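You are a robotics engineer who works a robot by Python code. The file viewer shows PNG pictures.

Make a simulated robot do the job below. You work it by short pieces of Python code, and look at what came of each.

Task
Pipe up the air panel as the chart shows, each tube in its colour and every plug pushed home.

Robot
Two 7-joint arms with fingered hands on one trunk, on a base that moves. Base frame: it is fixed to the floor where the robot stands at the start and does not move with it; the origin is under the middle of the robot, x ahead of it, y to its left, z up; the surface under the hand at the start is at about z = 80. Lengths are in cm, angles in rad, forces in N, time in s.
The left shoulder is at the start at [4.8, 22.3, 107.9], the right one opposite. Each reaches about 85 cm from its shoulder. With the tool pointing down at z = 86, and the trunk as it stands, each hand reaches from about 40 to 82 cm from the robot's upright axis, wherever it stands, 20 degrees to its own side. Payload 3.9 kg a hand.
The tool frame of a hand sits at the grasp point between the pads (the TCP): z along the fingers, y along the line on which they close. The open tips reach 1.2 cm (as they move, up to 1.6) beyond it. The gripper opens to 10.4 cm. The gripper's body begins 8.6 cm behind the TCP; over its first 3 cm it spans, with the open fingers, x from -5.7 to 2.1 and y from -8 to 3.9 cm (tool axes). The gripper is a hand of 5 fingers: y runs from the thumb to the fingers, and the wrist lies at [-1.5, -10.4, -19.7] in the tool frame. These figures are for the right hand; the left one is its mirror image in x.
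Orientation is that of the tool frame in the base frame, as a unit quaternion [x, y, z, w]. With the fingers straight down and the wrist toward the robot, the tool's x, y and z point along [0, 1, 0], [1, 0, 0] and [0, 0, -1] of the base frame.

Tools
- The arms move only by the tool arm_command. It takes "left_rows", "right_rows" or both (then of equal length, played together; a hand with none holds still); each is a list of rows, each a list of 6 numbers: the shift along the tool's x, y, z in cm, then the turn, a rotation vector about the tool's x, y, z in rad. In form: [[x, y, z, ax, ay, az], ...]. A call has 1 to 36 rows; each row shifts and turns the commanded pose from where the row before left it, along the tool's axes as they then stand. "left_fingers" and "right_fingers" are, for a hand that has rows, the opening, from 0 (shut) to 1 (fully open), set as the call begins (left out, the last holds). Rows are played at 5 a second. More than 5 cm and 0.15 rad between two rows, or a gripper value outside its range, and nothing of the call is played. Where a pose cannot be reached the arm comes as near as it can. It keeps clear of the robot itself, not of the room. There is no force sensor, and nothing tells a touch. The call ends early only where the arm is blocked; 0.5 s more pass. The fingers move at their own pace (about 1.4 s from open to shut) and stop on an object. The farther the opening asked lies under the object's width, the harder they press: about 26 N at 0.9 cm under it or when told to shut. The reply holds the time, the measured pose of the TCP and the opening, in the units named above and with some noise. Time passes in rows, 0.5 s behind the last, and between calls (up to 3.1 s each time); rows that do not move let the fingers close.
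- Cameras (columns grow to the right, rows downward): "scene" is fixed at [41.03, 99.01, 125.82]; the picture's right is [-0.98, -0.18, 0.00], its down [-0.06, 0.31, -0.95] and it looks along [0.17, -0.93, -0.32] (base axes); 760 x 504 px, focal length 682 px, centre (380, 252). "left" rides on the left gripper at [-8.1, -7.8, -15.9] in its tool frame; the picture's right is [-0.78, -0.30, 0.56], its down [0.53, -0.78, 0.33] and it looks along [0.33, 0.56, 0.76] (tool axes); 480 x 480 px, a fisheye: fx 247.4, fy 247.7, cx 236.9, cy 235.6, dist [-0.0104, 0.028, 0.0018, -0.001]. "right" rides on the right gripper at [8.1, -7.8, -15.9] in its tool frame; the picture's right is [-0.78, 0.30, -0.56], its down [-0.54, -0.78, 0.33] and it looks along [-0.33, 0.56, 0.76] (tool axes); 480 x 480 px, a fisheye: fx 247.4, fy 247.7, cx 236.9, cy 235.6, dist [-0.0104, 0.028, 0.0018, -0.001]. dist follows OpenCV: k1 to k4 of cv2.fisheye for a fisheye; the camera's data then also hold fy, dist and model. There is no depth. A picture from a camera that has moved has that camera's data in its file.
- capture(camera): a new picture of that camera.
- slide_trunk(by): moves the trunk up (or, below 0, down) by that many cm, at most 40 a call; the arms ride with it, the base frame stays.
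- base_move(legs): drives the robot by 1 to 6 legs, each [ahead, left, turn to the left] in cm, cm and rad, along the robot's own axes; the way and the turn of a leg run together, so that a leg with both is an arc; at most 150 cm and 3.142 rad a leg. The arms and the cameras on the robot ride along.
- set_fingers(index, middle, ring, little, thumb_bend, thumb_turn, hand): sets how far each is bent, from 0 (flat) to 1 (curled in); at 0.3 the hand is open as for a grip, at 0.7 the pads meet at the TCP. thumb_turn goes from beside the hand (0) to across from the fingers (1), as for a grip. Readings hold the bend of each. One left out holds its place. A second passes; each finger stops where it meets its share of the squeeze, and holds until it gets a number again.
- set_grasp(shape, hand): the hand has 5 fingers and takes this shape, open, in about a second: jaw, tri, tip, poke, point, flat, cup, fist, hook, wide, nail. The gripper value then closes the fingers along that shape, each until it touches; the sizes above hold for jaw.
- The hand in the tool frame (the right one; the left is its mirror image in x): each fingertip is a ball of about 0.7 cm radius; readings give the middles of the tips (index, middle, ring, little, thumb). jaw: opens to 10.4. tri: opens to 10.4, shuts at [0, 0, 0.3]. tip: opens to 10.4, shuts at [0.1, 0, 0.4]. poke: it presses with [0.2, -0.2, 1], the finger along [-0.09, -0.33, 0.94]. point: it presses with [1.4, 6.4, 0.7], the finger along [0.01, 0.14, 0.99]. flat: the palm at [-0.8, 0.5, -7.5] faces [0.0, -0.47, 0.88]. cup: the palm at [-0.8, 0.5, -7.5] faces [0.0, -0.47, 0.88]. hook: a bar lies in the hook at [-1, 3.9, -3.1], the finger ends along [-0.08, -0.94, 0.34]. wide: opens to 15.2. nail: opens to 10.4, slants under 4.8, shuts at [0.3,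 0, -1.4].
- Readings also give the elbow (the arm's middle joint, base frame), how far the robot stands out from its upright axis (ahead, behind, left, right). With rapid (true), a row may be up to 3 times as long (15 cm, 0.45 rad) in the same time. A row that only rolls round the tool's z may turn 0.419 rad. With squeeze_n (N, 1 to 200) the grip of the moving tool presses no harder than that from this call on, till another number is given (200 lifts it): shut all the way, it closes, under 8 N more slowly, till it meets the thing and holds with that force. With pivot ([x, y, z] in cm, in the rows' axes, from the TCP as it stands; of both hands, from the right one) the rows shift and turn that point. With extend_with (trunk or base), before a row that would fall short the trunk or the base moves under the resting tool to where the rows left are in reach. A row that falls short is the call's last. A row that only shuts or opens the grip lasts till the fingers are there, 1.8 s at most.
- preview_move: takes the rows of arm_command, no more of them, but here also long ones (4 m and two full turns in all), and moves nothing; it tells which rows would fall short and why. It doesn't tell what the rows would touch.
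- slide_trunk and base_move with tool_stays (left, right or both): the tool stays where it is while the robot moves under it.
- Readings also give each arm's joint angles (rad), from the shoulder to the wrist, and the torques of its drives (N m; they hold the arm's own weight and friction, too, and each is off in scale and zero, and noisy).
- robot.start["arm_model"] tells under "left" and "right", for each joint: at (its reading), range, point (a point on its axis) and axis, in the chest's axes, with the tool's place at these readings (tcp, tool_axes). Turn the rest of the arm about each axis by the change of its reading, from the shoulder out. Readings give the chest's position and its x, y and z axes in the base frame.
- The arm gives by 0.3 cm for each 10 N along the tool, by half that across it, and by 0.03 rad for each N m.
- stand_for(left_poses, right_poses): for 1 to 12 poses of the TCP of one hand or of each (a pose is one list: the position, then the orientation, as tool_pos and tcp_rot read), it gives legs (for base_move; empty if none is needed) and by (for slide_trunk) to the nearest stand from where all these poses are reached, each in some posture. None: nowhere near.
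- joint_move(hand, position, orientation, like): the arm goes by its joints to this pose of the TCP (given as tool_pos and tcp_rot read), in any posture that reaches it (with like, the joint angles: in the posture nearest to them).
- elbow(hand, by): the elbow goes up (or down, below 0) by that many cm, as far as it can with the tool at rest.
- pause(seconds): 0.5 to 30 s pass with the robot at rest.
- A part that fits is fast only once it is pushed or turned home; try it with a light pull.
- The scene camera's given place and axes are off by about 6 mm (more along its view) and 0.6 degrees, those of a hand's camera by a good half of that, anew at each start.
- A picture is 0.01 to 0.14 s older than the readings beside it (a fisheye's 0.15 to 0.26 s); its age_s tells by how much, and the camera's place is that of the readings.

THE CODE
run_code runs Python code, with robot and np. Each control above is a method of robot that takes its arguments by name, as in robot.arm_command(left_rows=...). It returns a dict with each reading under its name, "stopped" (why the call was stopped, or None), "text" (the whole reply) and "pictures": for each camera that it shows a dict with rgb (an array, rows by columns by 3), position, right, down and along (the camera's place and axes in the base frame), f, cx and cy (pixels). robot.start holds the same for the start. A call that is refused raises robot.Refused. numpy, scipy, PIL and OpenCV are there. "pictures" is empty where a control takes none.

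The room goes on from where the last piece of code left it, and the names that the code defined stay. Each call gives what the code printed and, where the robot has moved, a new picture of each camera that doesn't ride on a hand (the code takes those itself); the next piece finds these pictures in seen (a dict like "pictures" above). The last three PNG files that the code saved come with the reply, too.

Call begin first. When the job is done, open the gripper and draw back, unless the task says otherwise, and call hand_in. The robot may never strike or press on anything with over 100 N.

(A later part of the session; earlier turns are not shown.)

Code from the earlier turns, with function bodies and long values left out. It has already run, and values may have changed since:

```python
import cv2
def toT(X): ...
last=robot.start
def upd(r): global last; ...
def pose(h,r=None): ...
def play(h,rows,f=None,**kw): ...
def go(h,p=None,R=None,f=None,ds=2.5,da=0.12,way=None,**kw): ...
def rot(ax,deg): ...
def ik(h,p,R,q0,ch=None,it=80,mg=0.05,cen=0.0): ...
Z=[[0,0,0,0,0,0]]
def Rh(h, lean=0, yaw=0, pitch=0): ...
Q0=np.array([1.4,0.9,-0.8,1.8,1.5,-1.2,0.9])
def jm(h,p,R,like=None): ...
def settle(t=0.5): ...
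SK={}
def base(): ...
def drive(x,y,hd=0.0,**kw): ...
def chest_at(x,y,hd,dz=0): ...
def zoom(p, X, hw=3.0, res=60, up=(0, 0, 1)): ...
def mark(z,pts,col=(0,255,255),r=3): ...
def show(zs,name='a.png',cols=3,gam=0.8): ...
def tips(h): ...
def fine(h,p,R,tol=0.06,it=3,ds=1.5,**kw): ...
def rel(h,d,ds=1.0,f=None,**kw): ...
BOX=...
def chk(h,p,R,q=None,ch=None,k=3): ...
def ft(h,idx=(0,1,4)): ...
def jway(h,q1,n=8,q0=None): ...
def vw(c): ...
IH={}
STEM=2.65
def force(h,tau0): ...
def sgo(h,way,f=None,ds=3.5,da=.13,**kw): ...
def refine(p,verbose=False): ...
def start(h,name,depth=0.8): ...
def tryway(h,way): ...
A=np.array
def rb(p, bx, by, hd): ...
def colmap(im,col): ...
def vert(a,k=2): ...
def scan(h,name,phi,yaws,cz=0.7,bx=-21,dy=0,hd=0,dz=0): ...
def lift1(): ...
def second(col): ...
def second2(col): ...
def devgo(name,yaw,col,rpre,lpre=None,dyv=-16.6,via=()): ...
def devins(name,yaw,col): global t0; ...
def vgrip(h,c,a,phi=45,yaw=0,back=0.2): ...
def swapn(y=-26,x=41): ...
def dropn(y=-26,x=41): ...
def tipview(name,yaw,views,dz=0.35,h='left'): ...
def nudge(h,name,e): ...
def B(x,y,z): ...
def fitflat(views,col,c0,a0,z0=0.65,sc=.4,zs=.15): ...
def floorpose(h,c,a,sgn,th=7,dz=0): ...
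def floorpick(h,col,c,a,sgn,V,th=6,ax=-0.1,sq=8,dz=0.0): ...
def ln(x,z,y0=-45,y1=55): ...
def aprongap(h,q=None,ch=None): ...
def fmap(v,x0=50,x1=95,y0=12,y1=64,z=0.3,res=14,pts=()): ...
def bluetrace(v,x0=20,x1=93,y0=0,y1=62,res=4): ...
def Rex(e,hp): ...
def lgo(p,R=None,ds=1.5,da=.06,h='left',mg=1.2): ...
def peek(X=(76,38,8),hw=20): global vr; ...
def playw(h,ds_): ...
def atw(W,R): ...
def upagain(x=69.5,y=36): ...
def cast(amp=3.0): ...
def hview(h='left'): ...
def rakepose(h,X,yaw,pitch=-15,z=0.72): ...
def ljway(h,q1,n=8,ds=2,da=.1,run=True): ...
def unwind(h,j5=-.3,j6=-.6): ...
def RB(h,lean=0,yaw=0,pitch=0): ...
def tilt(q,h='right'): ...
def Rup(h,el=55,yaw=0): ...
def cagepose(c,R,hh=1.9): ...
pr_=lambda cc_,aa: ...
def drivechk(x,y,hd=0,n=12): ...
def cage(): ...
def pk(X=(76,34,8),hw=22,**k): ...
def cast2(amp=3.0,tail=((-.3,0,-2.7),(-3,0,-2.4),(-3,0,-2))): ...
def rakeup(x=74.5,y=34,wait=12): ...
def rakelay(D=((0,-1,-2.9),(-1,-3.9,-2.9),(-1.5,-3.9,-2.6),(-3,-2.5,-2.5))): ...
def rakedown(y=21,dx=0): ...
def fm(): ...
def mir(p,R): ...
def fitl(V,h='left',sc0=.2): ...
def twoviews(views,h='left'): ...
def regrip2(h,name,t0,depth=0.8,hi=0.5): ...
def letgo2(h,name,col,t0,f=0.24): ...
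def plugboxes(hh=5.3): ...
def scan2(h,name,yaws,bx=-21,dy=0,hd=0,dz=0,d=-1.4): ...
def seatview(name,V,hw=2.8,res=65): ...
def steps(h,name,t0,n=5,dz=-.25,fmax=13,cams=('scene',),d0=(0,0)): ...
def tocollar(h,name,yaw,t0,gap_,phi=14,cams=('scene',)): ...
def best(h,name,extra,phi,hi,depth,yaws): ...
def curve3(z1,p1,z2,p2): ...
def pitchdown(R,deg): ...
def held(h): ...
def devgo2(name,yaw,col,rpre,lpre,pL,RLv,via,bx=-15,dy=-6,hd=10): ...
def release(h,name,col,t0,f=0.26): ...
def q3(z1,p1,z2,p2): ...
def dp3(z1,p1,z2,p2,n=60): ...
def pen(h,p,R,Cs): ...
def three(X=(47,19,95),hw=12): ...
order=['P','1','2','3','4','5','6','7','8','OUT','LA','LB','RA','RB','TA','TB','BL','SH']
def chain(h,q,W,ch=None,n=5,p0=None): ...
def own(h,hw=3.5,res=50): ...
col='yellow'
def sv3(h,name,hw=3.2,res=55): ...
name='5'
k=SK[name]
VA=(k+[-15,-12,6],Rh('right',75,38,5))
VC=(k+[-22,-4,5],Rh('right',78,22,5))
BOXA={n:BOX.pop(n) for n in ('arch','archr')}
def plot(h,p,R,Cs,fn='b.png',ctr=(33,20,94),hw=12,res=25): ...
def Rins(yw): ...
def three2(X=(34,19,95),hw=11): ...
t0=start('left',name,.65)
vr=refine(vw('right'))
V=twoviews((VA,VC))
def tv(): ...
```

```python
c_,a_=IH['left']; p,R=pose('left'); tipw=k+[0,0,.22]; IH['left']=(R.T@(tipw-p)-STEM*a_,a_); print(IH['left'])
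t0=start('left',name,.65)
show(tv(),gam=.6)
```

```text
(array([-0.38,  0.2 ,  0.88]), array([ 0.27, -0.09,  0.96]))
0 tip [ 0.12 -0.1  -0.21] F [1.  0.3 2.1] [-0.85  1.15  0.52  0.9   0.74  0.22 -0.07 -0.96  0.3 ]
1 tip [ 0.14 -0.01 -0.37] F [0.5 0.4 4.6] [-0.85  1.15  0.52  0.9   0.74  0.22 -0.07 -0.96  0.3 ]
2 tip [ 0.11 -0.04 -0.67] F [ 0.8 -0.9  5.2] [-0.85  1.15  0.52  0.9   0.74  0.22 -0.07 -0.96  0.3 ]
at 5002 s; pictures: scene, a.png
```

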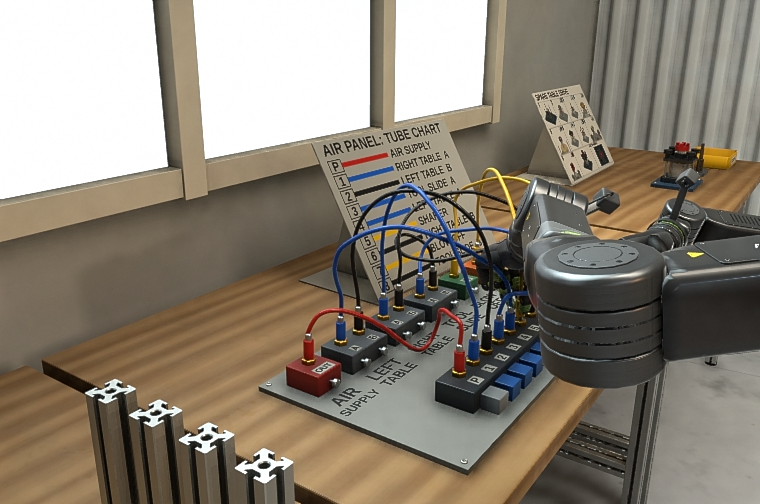

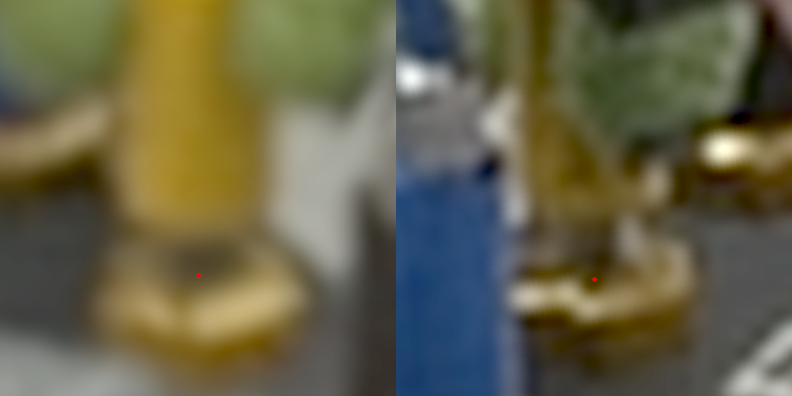

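```python
sgo('right',VC,ds=2)
play('left',Z,0.0,squeeze_n=10); settle(); print(ft('left'),force('left',t0).round(1))
steps('left',name,t0,4,fmax=13,cams=('right','scene'),d0=(-.05,0))
```

```text
[-0.88  1.23  0.37  0.9   0.74  0.22 -0.07 -0.96  0.3 ] [ 2.3 -0.2  3.2]
[-0.04 -0.05 -0.81] [1.5 1.4 7.3] [-0.88  1.23  0.37  0.9   0.74  0.22 -0.07 -0.96  0.3 ]
[-0.01 -0.06 -0.78] [1.2 0.9 9.7] [-0.88  1.23  0.37  0.9   0.74  0.22 -0.01 -0.84  0.29]
[ 0.07 -0.1  -0.93] [ 1.2  0.5 10.5] [-0.91  1.25  0.42  0.91  0.58  0.25 -0.01 -0.84  0.29]
[ 0.11 -0.1  -1.  ] [ 2.6  0.5 12.6] [-0.91  1.25  0.42  0.91  0.58  0.25 -0.13 -0.93  0.18]
at 5010 s; pictures: scene, a.png
```

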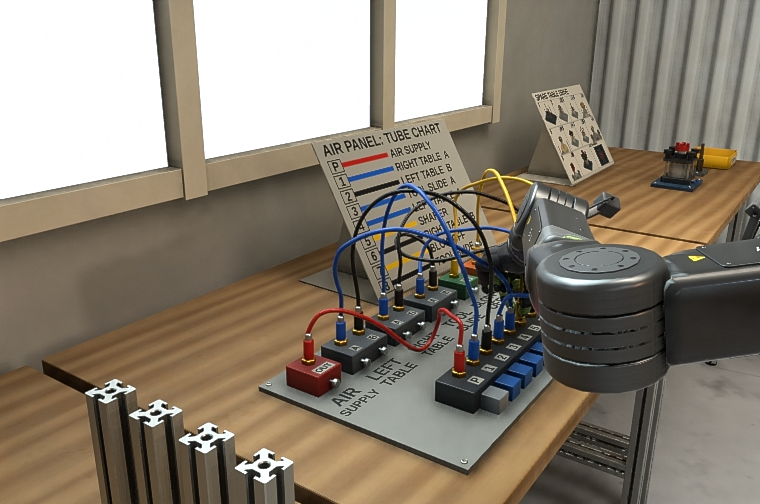

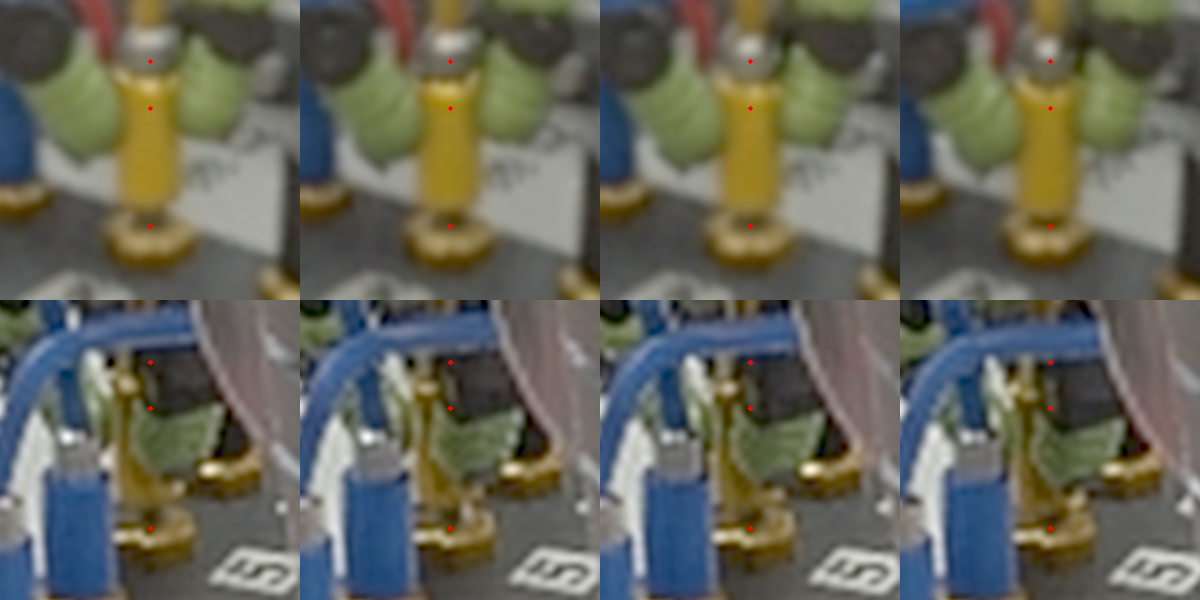

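```python
steps('left',name,t0,3,fmax=15.5,cams=('right','scene'),d0=(-.18,-.03))
```

```text
[-0.12  0.08 -1.47] [ 2.5  1.9 11.2] [-0.95  1.35  0.49  0.91  0.58  0.25 -0.13 -0.93  0.18]
[-0.11  0.06 -1.51] [ 3.   1.9 14.2] [-0.95  1.35  0.49  0.92  0.59  0.24 -0.13 -0.93  0.18]
[-0.01 -0.02 -1.56] [ 2.8  2.6 17. ] [-0.95  1.35  0.49  0.89  0.5   0.26 -0.18 -0.76  0.27]
at 5013 s; pictures: scene, a.png
```

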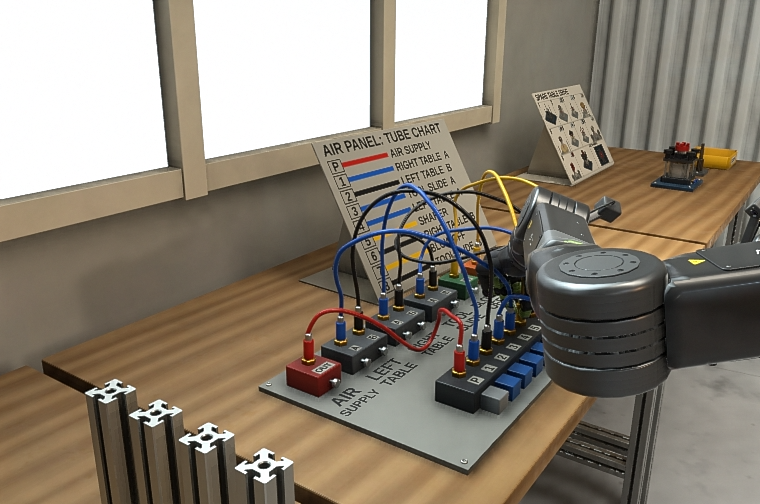

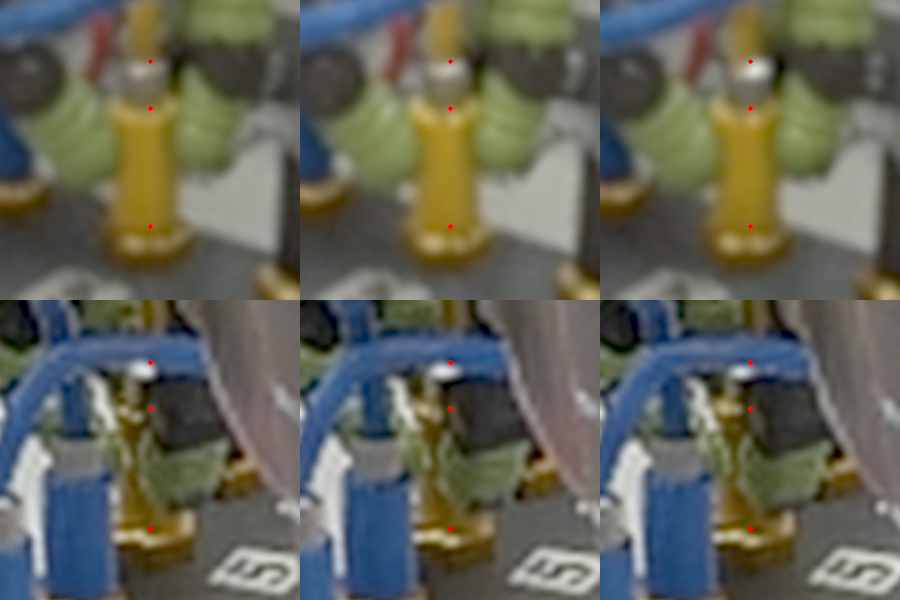

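```python
release('left',name,col,t0,f=0.22)
p,R=pose('left'); zs=[]
for d in ([0,0,1.6],[.4,-.1,3.6]):
    go('left',p+d,R,ds=.5); settle(); F=force('left',t0); print(F.round(1),ft('left')); zs+=three2((33,20,91),8)
show(zs,gam=.6)
```

```text
pull [ 2.8 -1.4 -7.6] rose 0.33
again [ 0.8  1.7 10.8] 0.03
open [-0.86  1.88  0.47  0.93  1.85  0.27 -0.02 -1.92  0.3 ] [ 2.7 -1.7 -0.5]
[0.5 0.7 0.6] [-0.86  1.88  0.47  0.93  1.85  0.27  0.   -2.08  0.3 ]
[ 0.5 -0.1 -0.4] [-0.86  1.88  0.47  0.93  1.85  0.27 -0.04 -1.88  0.33]
at 5027 s; pictures: scene, a.png
```

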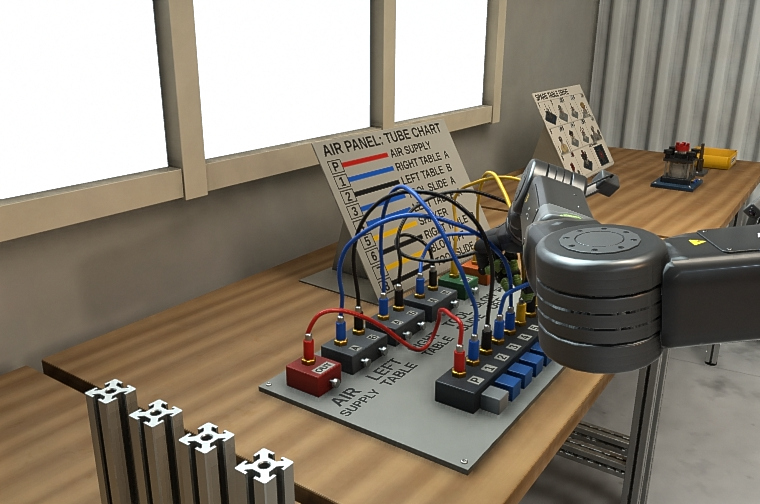

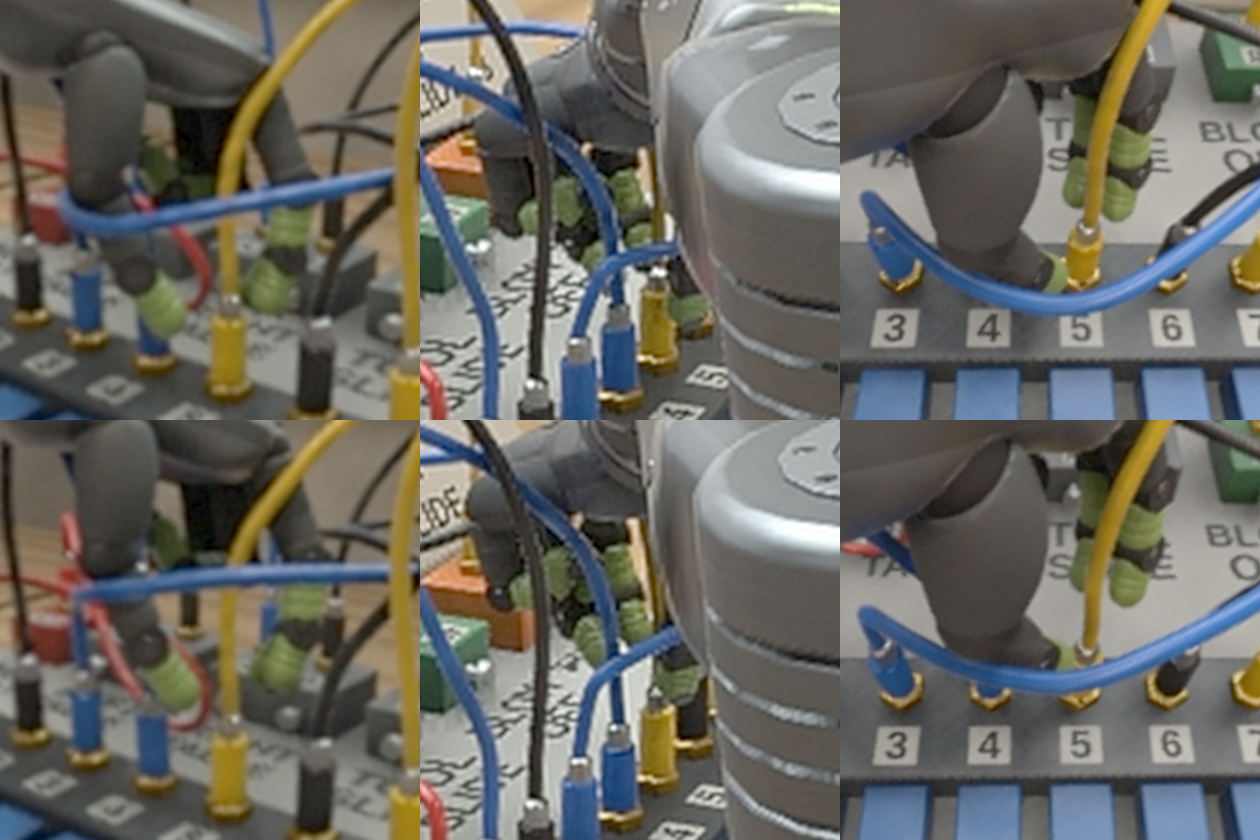

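```python
sgo('right',(A([12,8,96.]),Rh('right',72,35,12)),ds=2); zs=[]
for d,f in (([.8,0,7],None),([1.2,.3,11],.34),([1.2,.6,16],None)):
    if f: play('left',Z,f)
    go('left',p+d,R,ds=.7); settle(); F=force('left',t0); print(F.round(1)); zs+=three2((34,19,97),11)
    if np.linalg.norm(F)>7: break
show(zs,gam=.6)
```

```text
[-1.5  1.3  0.2]
[-1.6  1.6  0. ]
[-3.3  3.4 -0.1]
at 5036 s; pictures: scene, a.png
```

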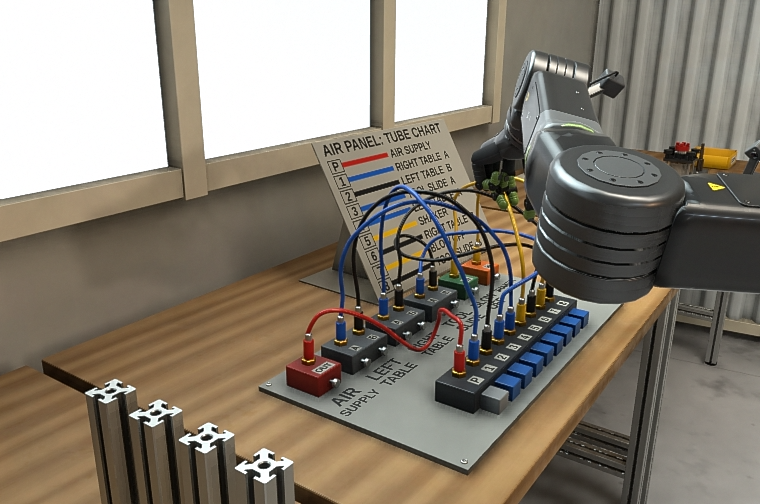

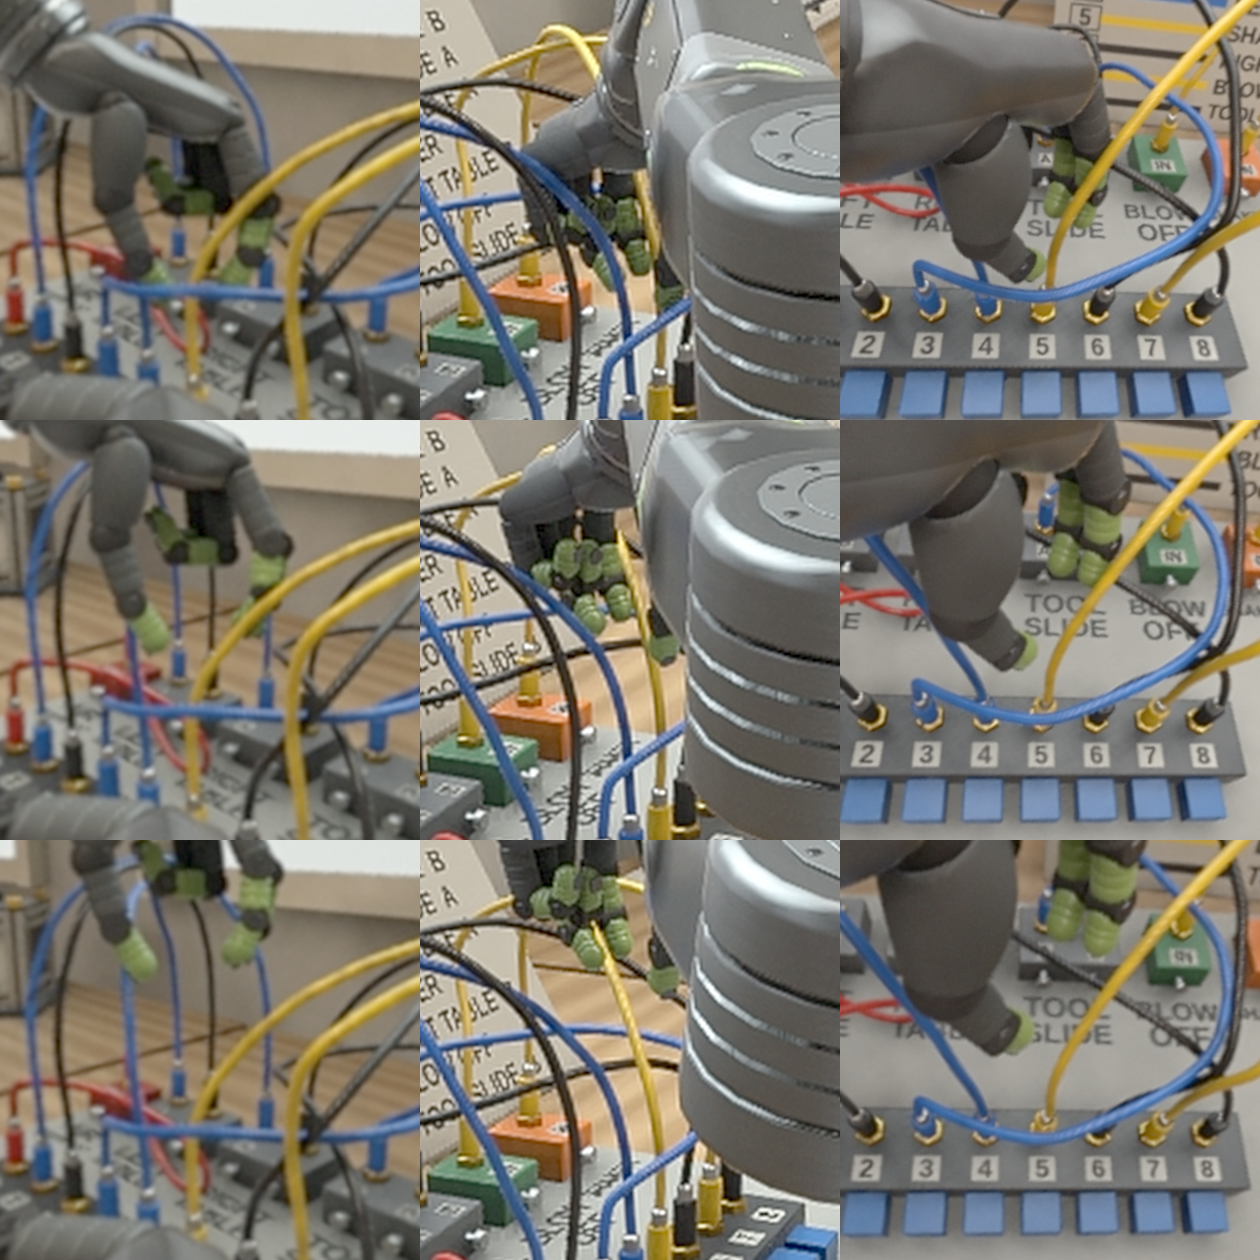

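```python
go('left',p+[1.2,.6,27],R,ds=1.5); BOX.update(BOXA); plugboxes()
sgo('left',[(A([26,24,116.]),Rh('left',25,-10,5)),(A([26,30,118.]),Rh('left',35,5,10))],ds=2.5); settle(2)
def avg(c_,n=3):
    vs=[vw(c_) for i in range(n)]; vs[0]['rgb']=np.mean([v['rgb'] for v in vs],0).astype(np.uint8); return vs[0]
vs=avg('scene')
show([seatview(n,[vs],2.8,40)[0] for n in order],cols=6,gam=.6)
vl=avg('left'); show([zoom(vl,[44,20,88],30,17,up=(1,0,0))],'b.png',gam=.6); print(toT(last['left_elbow']))
```

```text
[  0.91  65.2  117.71]
at 5042 s; pictures: scene, a.png, b.png
```

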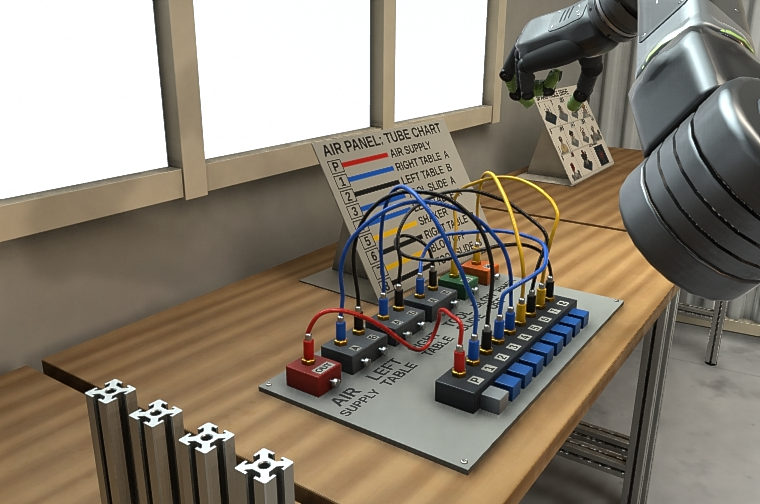

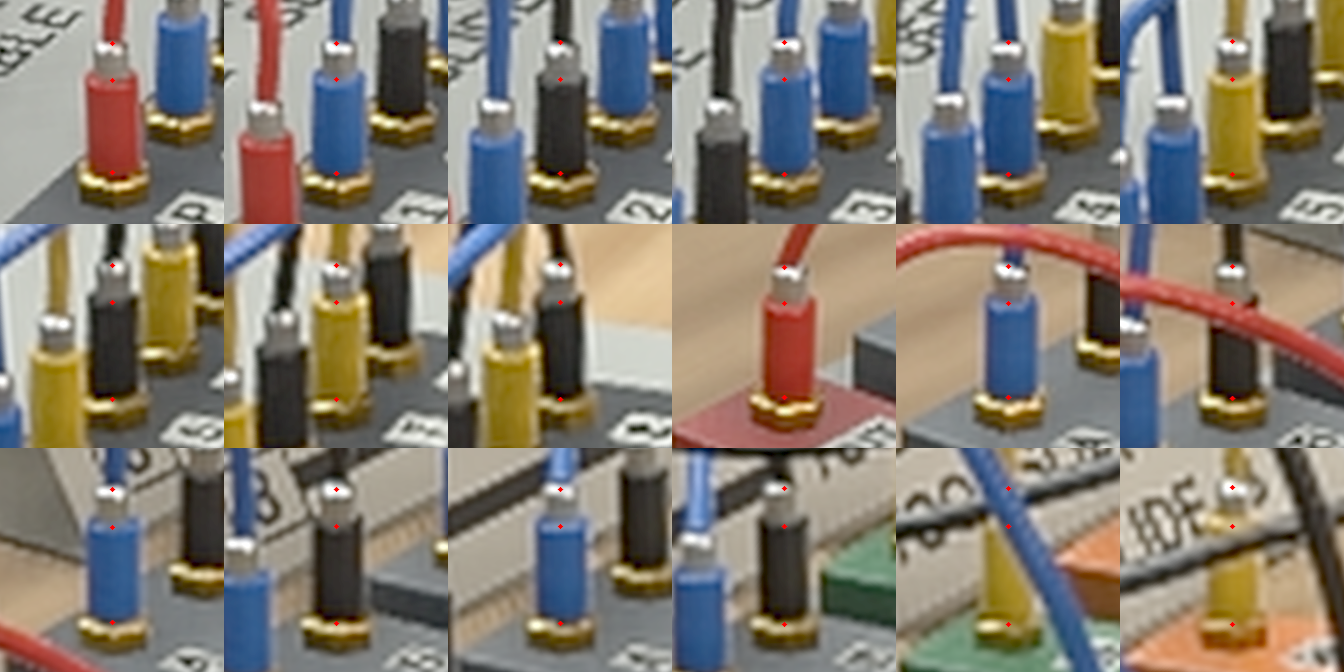

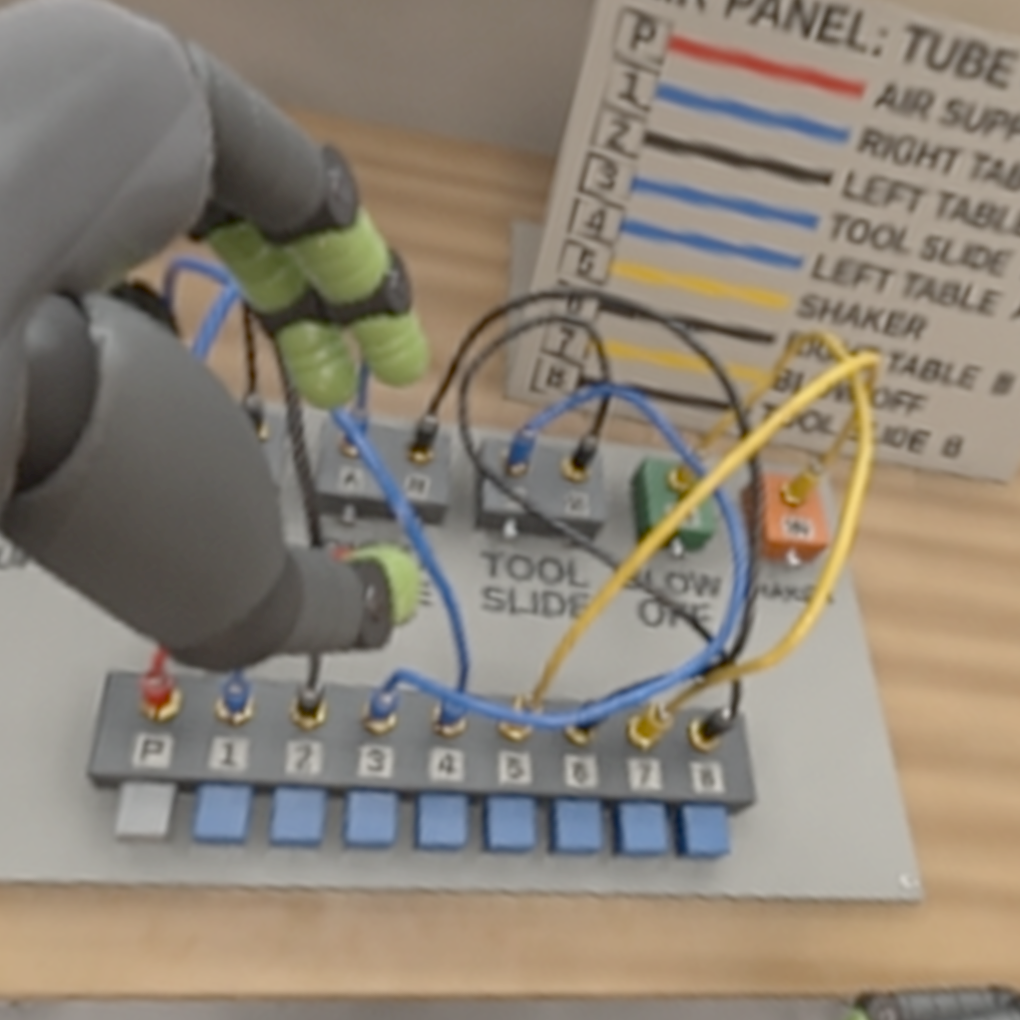

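```python
VV=[]
for w in ((A([12,13,89.5]),Rh('right',80,15,14)),(A([13,24,89.5]),Rh('right',80,18,14)),(A([13,33,89.5]),Rh('right',80,25,14))):
    try: sgo('right',w,ds=2.5)
    except RuntimeError as e: print(e); continue
    settle(); VV.append(avg('right',3)); print(VV[-1]['position'])
def strip(v,names,res=70):
    return [mark(zoom(v,SK[n]+[0,0,1.6],2.4,res),[SK[n],SK[n]+[0,0,2.6],SK[n]+[0,0,3.6]],(255,0,0),2) for n in names]
show([z for v in VV for z in strip(v,'12345',55)],cols=5,gam=.6)
show(strip(vs,'12345',70),'b.png',cols=5,gam=.6)
```

```text
[ 4.54 -1.4  99.48]
[ 6.15  8.95 99.93]
[ 8.07 17.35 99.56]
at 5048 s; pictures: scene, a.png, b.png
```

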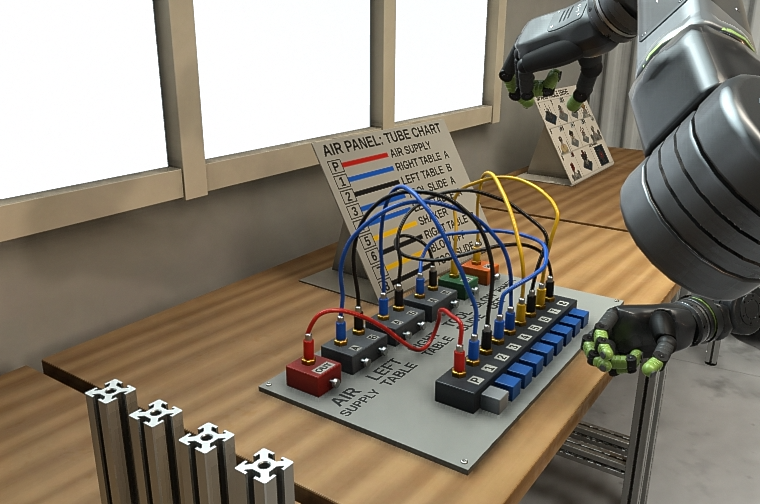

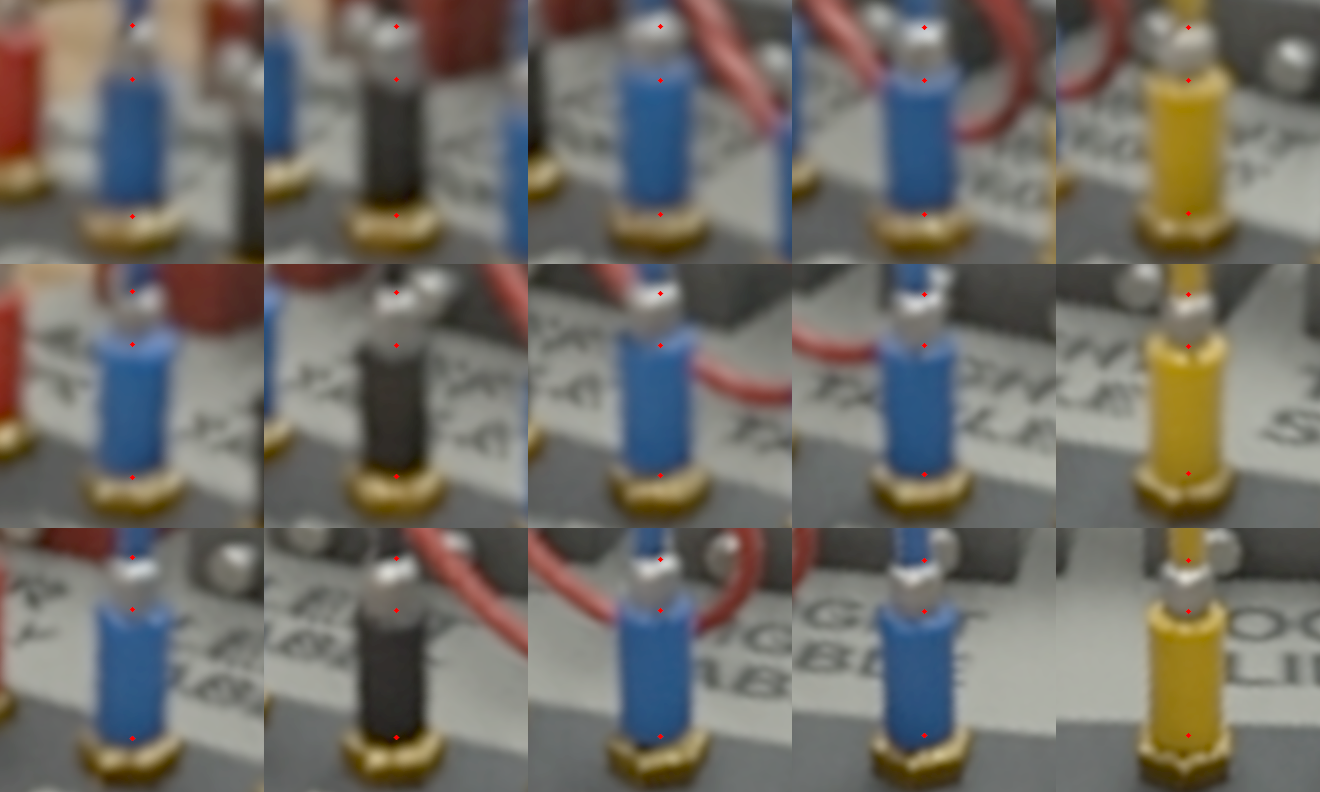

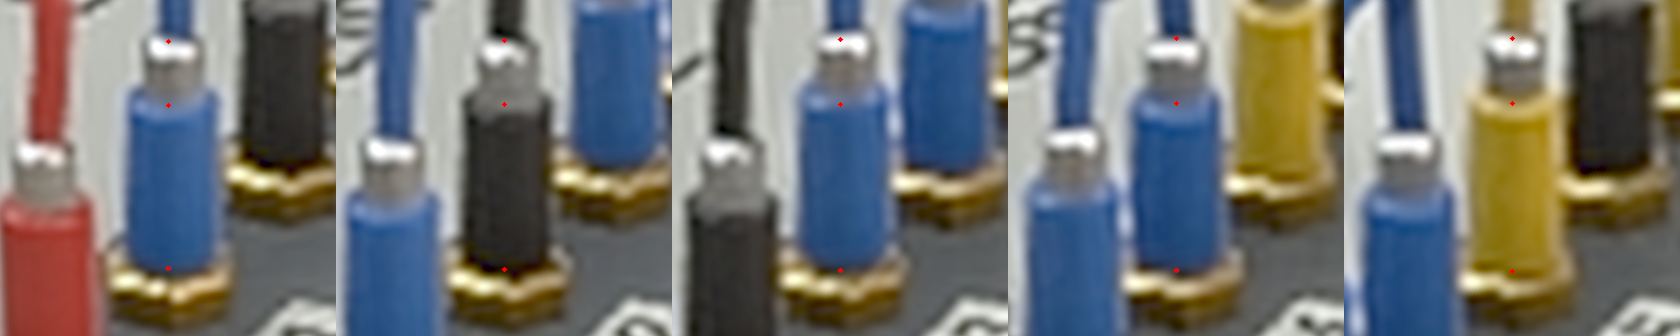

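```python
def crimp(v,n,res=60):
    z=zoom(v,SK[n]+[0,0,3.3],.8,res); im=z['rgb'].astype(float); g=im.min(2); g=cv2.GaussianBlur(g,(0,0),2)
    m=np.zeros_like(g); m[14:-14,26:-26]=1; g=g*m; w=np.clip(g-.8*g.max(),0,None); yy,xx=np.mgrid[:g.shape[0],:g.shape[1]]
    return -((w*yy).sum()/w.sum()-z['cy'])/res,((w*xx).sum()/w.sum()-z['cx'])/res,g.max()
vs=avg('scene',6)
for n in order: print(n,np.round(crimp(vs,n),2),[np.round(crimp(v,n)[0],2) for v in VV] if n in 'P12345678' else '')
show([mark(zoom(vs,SK[n]+[0,0,1.7],2.4,46),[SK[n],SK[n]+[0,0,3.6]],(255,0,0),1) for n in order],cols=6,gam=.7)
```

```text
P [  0.18  -0.24 249.64] [np.float64(0.05), np.float64(0.17), np.float64(0.08)]
1 [  0.15  -0.01 251.82] [np.float64(0.21), np.float64(0.12), np.float64(0.06)]
2 [  0.11  -0.12 251.55] [np.float64(0.13), np.float64(0.13), np.float64(0.05)]
3 [  0.22   0.11 251.51] [np.float64(0.28), np.float64(0.24), np.float64(0.15)]
4 [  0.11  -0.02 249.85] [np.float64(0.16), np.float64(0.12), np.float64(0.0)]
5 [  0.16   0.01 251.63] [np.float64(0.1), np.float64(0.08), np.float64(-0.02)]
6 [  0.23   0.14 230.63] [np.float64(0.13), np.float64(0.07), np.float64(0.0)]
code473:4: RuntimeWarning: invalid value encountered in scalar divide
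  return -((w*yy).sum()/w.sum()-z['cy'])/res,((w*xx).sum()/w.sum()-z['cx'])/res,g.max()
7 [  0.19  -0.14 248.09] [np.float64(0.11), np.float64(-0.0), np.float64(nan)]
8 [  0.17  -0.09 248.97] [np.float64(0.06), np.float64(0.02), np.float64(nan)]
OUT [  0.14   0.13 239.81] 
LA [  0.16  -0.03 253.64] 
LB [  0.15  -0.01 245.42] 
RA [  0.21  -0.02 252.2 ] 
RB [  0.24  -0.03 254.26] 
TA [  0.25  -0.06 245.18] 
TB [  0.28  -0.27 232.57] 
BL [  0.53   0.32 143.13] 
SH [  0.28  -0.   254.51]
at 5048 s; pictures: a.png
```

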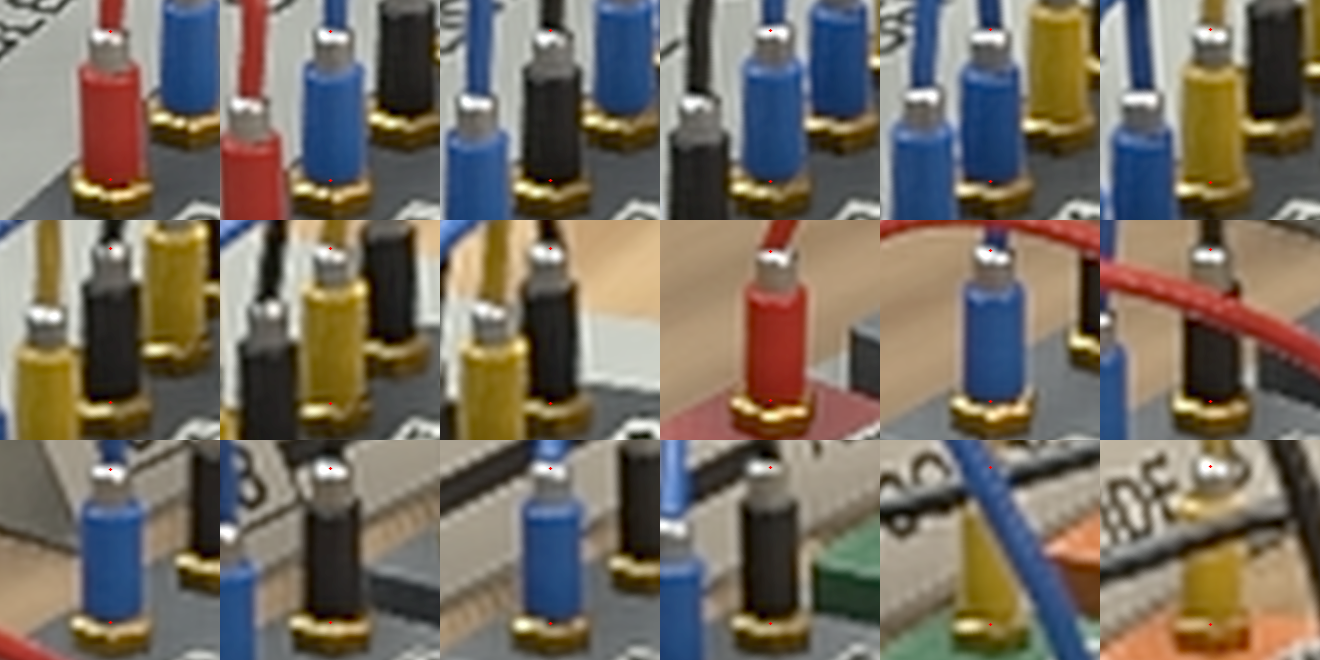

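```python
name='3'; k=SK[name]; col='blue'
C3n=None
BOXA={n:BOX.pop(n) for n in ('arch','archr')}
for h,s in (('right',1),('left',-1)):
  for ln in (52,60):
    R=Rh(h,ln,-85*s); p=k+[0,0,1.75]-R@A([.1*s,0,.3])
    for b_ in ((-36,16,0),(-36,36,0),(-36,0,0)):
        ch=chest_at(*b_); q,n=ik(h,p,R,Q0,ch=ch,cen=.3)
        print(h,ln,b_,q,round(n,3),[x for x in chk(h,p,R,q,ch,k=6) if x[1] not in('p3','t3')][:3])
vr=VV[-1]; show([zoom(VV[0],k+[-2,0,5],9,25),zoom(VV[2],k+[-2,0,5],9,25),zoom(vs,k+[-2,0,5],9,25)],gam=.6)
```

```text
right 52 (-36, 16, 0) [ 1.52 -0.35 -2.02  0.56  0.81 -1.63  2.95] 0.428 [(0.1, 'p4', 'iDIP'), (0.5, 'p2', 'tIP'), (0.8, 't4', 'iDIP')]
right 52 (-36, 36, 0) [ 0.83 -0.16 -0.49  1.27 -0.74 -1.5   2.19] 0.0 [(0.1, 'p4', 'iDIP'), (0.5, 'p2', 'tIP'), (0.8, 't4', 'iDIP')]
right 52 (-36, 0, 0) [ 1.51 -0.35 -2.52  0.08  1.92 -0.64  2.22] 0.986 [(0.1, 'p4', 'iDIP'), (0.5, 'p2', 'tIP'), (0.8, 't4', 'iDIP')]
right 60 (-36, 16, 0) [ 1.31 -0.35 -1.46  0.71  0.02 -1.59  2.95] 0.079 [(0.1, 'p4', 'iDIP'), (0.6, 'p2', 'tIP'), (0.7, 'manif', 'rPIP')]
right 60 (-36, 36, 0) [ 0.76 -0.16 -0.48  1.3  -0.85 -1.39  2.3 ] 0.0 [(0.1, 'p4', 'iDIP'), (0.6, 'p2', 'tIP'), (0.7, 'manif', 'rPIP')]
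right 60 (-36, 0, 0) [ 1.31 -0.35 -1.49  0.88  0.06 -1.54  2.95] 0.46 [(0.1, 'p4', 'iDIP'), (0.6, 'p2', 'tIP'), (0.7, 'manif', 'rPIP')]
left 52 (-36, 16, 0) [ 0.83 -0.17 -0.5   1.26 -0.75 -1.51  2.19] 0.0 [(0.1, 'p2', 'iDIP'), (0.6, 'p4', 'tIP'), (0.7, 't2', 'iDIP')]
left 52 (-36, 36, 0) [ 1.53 -0.35 -1.9   0.7   0.69 -1.61  2.95] 0.422 [(0.1, 'p2', 'iDIP'), (0.6, 'p4', 'tIP'), (0.7, 't2', 'iDIP')]
left 52 (-36, 0, 0) [ 0.72  0.07 -0.25  1.49 -0.59 -1.36  1.95] 0.0 [(0.1, 'p2', 'iDIP'), (0.6, 'p4', 'tIP'), (0.7, 't2', 'iDIP')]
left 60 (-36, 16, 0) [ 0.76 -0.16 -0.49  1.3  -0.86 -1.39  2.3 ] 0.0 [(0.1, 'p2', 'iDIP'), (0.7, 'manif', 'rPIP'), (0.7, 'sol', 'lPIP')]
left 60 (-36, 36, 0) [ 1.31 -0.35 -1.47  0.71  0.03 -1.59  2.95] 0.086 [(0.1, 'p2', 'iDIP'), (0.7, 'manif', 'rPIP'), (0.7, 'sol', 'lPIP')]
left 60 (-36, 0, 0) [ 0.64  0.04 -0.21  1.52 -0.68 -1.21  2.04] 0.0 [(0.1, 'p2', 'iDIP'), (0.7, 'manif', 'rPIP'), (0.7, 'sol', 'lPIP')]
at 5048 s; pictures: a.png
```

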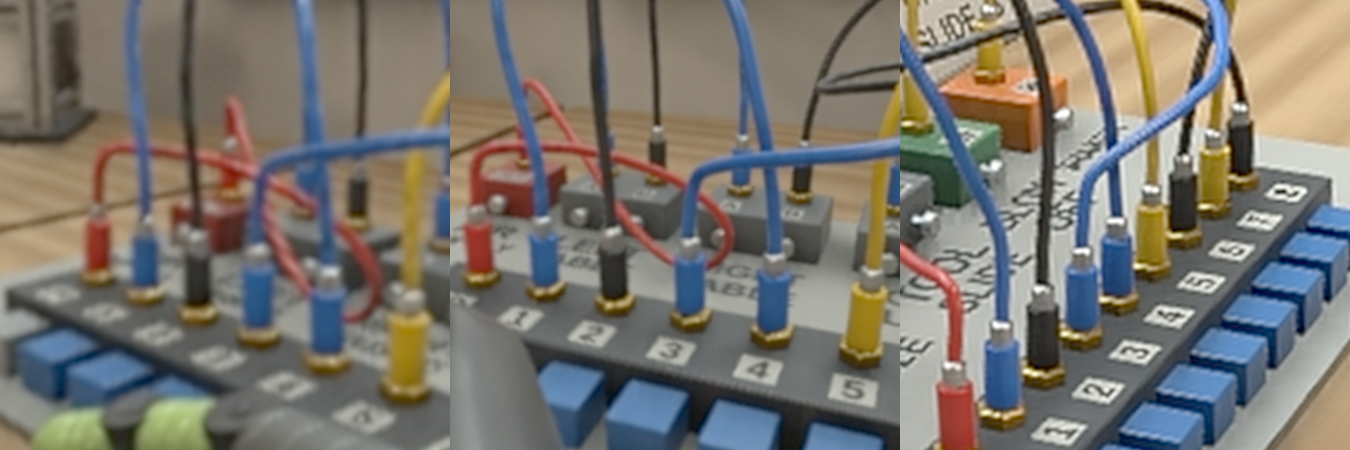

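```python
BOX.update(BOXA)
sgo('right',[(A([13,15,93.]),Rh('right',70,25,10)),(A([22,-14,100.]),Rh('right',50,15,5))],ds=3)
drive(-36,6,0); print(base(),pose('left')[0],pose('right')[0],A(last['left_joint angles']))
upd(robot.set_grasp(shape='tip',hand='left')); play('left',Z,0.19); print(ft('left'))
R3=Rh('left',54,90); p3=k+[0,0,1.8]-R3@A([-.1,0,.3]); pre=p3-14*R3[:,2]
q1,n=ik('left',pre,R3,A([.72,.07,-.25,1.49,-.59,-1.36,1.95]),cen=.1); print(pre,q1,n); w=jway('left',q1); tryway('left',w)
```

```text
[-36.1    5.98  -0.01] [ 10.48  20.07 118.17] [  6.29 -23.98 100.02] [ 2.05  1.03 -1.23  2.09  1.43 -1.3   1.52]
[-0.04  1.62  0.41  0.99 -0.26 -4.68  0.01 -1.7   0.35]
[20.72 26.24 94.71] [ 0.6  -0.15 -0.3   1.96 -0.9  -1.69  1.75] 2.66155241906165e-09
[ 14.43  17.64 117.42] [ 2.02  0.92 -1.29  2.07  1.18 -1.25  1.6 ] x [-0.02  0.84 -0.55] err 0.02 margin 0.44
[ 17.71  14.7  117.  ] [ 1.97  0.82 -1.34  2.05  0.93 -1.22  1.73] x [ 0.01  0.83 -0.56] err 0.02 margin 0.46
[ 20.35  12.59 116.64] [ 1.9   0.74 -1.37  2.04  0.68 -1.23  1.92] x [ 0.01  0.78 -0.63] err 0.01 margin 0.47
[ 22.53  12.07 115.75] [ 1.82  0.68 -1.38  2.02  0.47 -1.31  2.13] x [-0.04  0.69 -0.72] err 0.01 margin 0.49
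[ 24.26  13.54 113.57] [ 1.74  0.63 -1.4   2.01  0.32 -1.44  2.34] x [-0.13  0.57 -0.81] err 0.01 margin 0.51
[ 25.13  16.86 109.37] [ 1.65  0.61 -1.41  1.99  0.24 -1.63  2.54] x [-0.27  0.4  -0.87] err 0.02 margin 0.37
[ 24.29  21.41 102.89] [ 1.53  0.59 -1.41  1.97  0.23 -1.85  2.72] x [-0.43  0.21 -0.88] err 0.00 margin 0.16
[20.72 26.24 94.71] [ 1.49  0.64 -1.51  1.95  0.39 -1.96  2.95] x [-0.59 -0.   -0.81] err 1.43 margin 0.05
(4.1, 'arch', 'iDIP', [24.7, 19.1, 106.1]) every row is in reach
left fingertips at the last pose, as now bent (base frame): [[30.8, 16.2, 94.5], [25.8, 16.5, 96.8], [24.2, 16.8, 96.0], [23.0, 17.2, 95.5], [29.3, 13.3, 94.6]]
at 5058 s; pictures: scene
```

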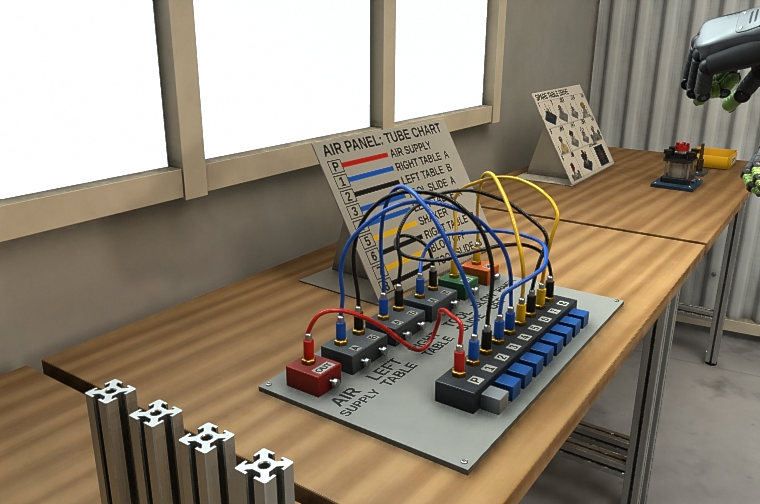

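```python
drive(-52,6,0); pr0=rb(pre,-36,6,0)
r=jm('left',pr0,rot('z',np.degrees(base()[2]))@R3,q1); print(r.get('stopped'),pose('left')[0],A(last['left_joint angles']),toT(last['left_elbow']))
print(drivechk(-36,6,0))
drive(-36,6,0); print(base(),pose('left')[0])
BOXA={n:BOX.pop(n) for n in ('arch','archr')}
tryway('left',[(p3-3.5*R3[:,2],R3),(p3,R3)])
```

```text
None [ 5.35 25.25 94.82] [ 2.3   0.21 -2.53  1.96 -2.05  1.42  0.51] [-20.58  33.58 128.21]
((23.9, (9.2, 'arch', 'iDIP'), 'left', np.float64(1.0)), (23.9, (9.2, 'arch', 'iDIP'), 'left', np.float64(1.0)))
[-36.17   6.34  -0.01] [20.77 25.52 94.73]
[29.22 26.24 88.54] [ 2.03  0.19 -2.52  1.56 -2.16  1.33  0.38] x [-0.59  0.   -0.81] err 0.00 margin 0.05
[32.05 26.24 86.48] [ 1.94  0.16 -2.52  1.4  -2.17  1.28  0.32] x [-0.59  0.   -0.81] err 0.01 margin 0.05
(-0.1, 'p2', 'iDIP', [32.0, 26.2, 86.5]) every row is in reach
left fingertips at the last pose, as now bent (base frame): [[41.1, 11.5, 86.2], [36.1, 11.6, 88.5], [34.4, 12.0, 87.7], [33.4, 12.3, 87.1], [39.6, 8.4, 86.3]]
at 5068 s; pictures: scene
```

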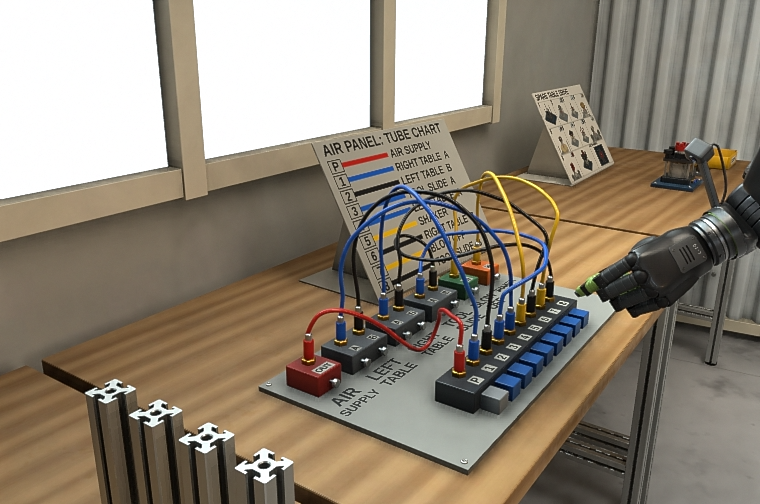

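```python
upd(robot.elbow(hand='left',by=-3.)); print(A(last['left_joint angles']),toT(last['left_elbow']))
p3=k+[0,0,1.85]-R3@A([0,-.04,.3])
sgo('left',(p3-3.5*R3[:,2],R3),ds=1.2); fine('left',p3-3.5*R3[:,2],R3,it=2,tol=.08); settle()
def v3(): 
    vl=vw('left'); vs_=vw('scene'); T=tips('left')[[0,4]]
    return [mark(mark(zoom(v,k+[-1,0,2.2],5.5,42),[k,k+[0,0,3.6]],(255,0,0),2),T,(0,255,255),2) for v in (vl,vs_,vw('right'))]
show(v3(),gam=.6); print(tips('left')[[0,4]]-k,A(last['left_joint angles']))
```

```text
[ 2.22  0.31 -2.4   1.96 -2.13  1.54  0.44] [ -4.31  36.52 125.27]
[[-2.71  1.74  4.03]
 [-2.69 -1.75  4.  ]] [ 1.91  0.34 -2.26  1.57 -2.33  1.5   0.23]
at 5074 s; pictures: scene, a.png
```

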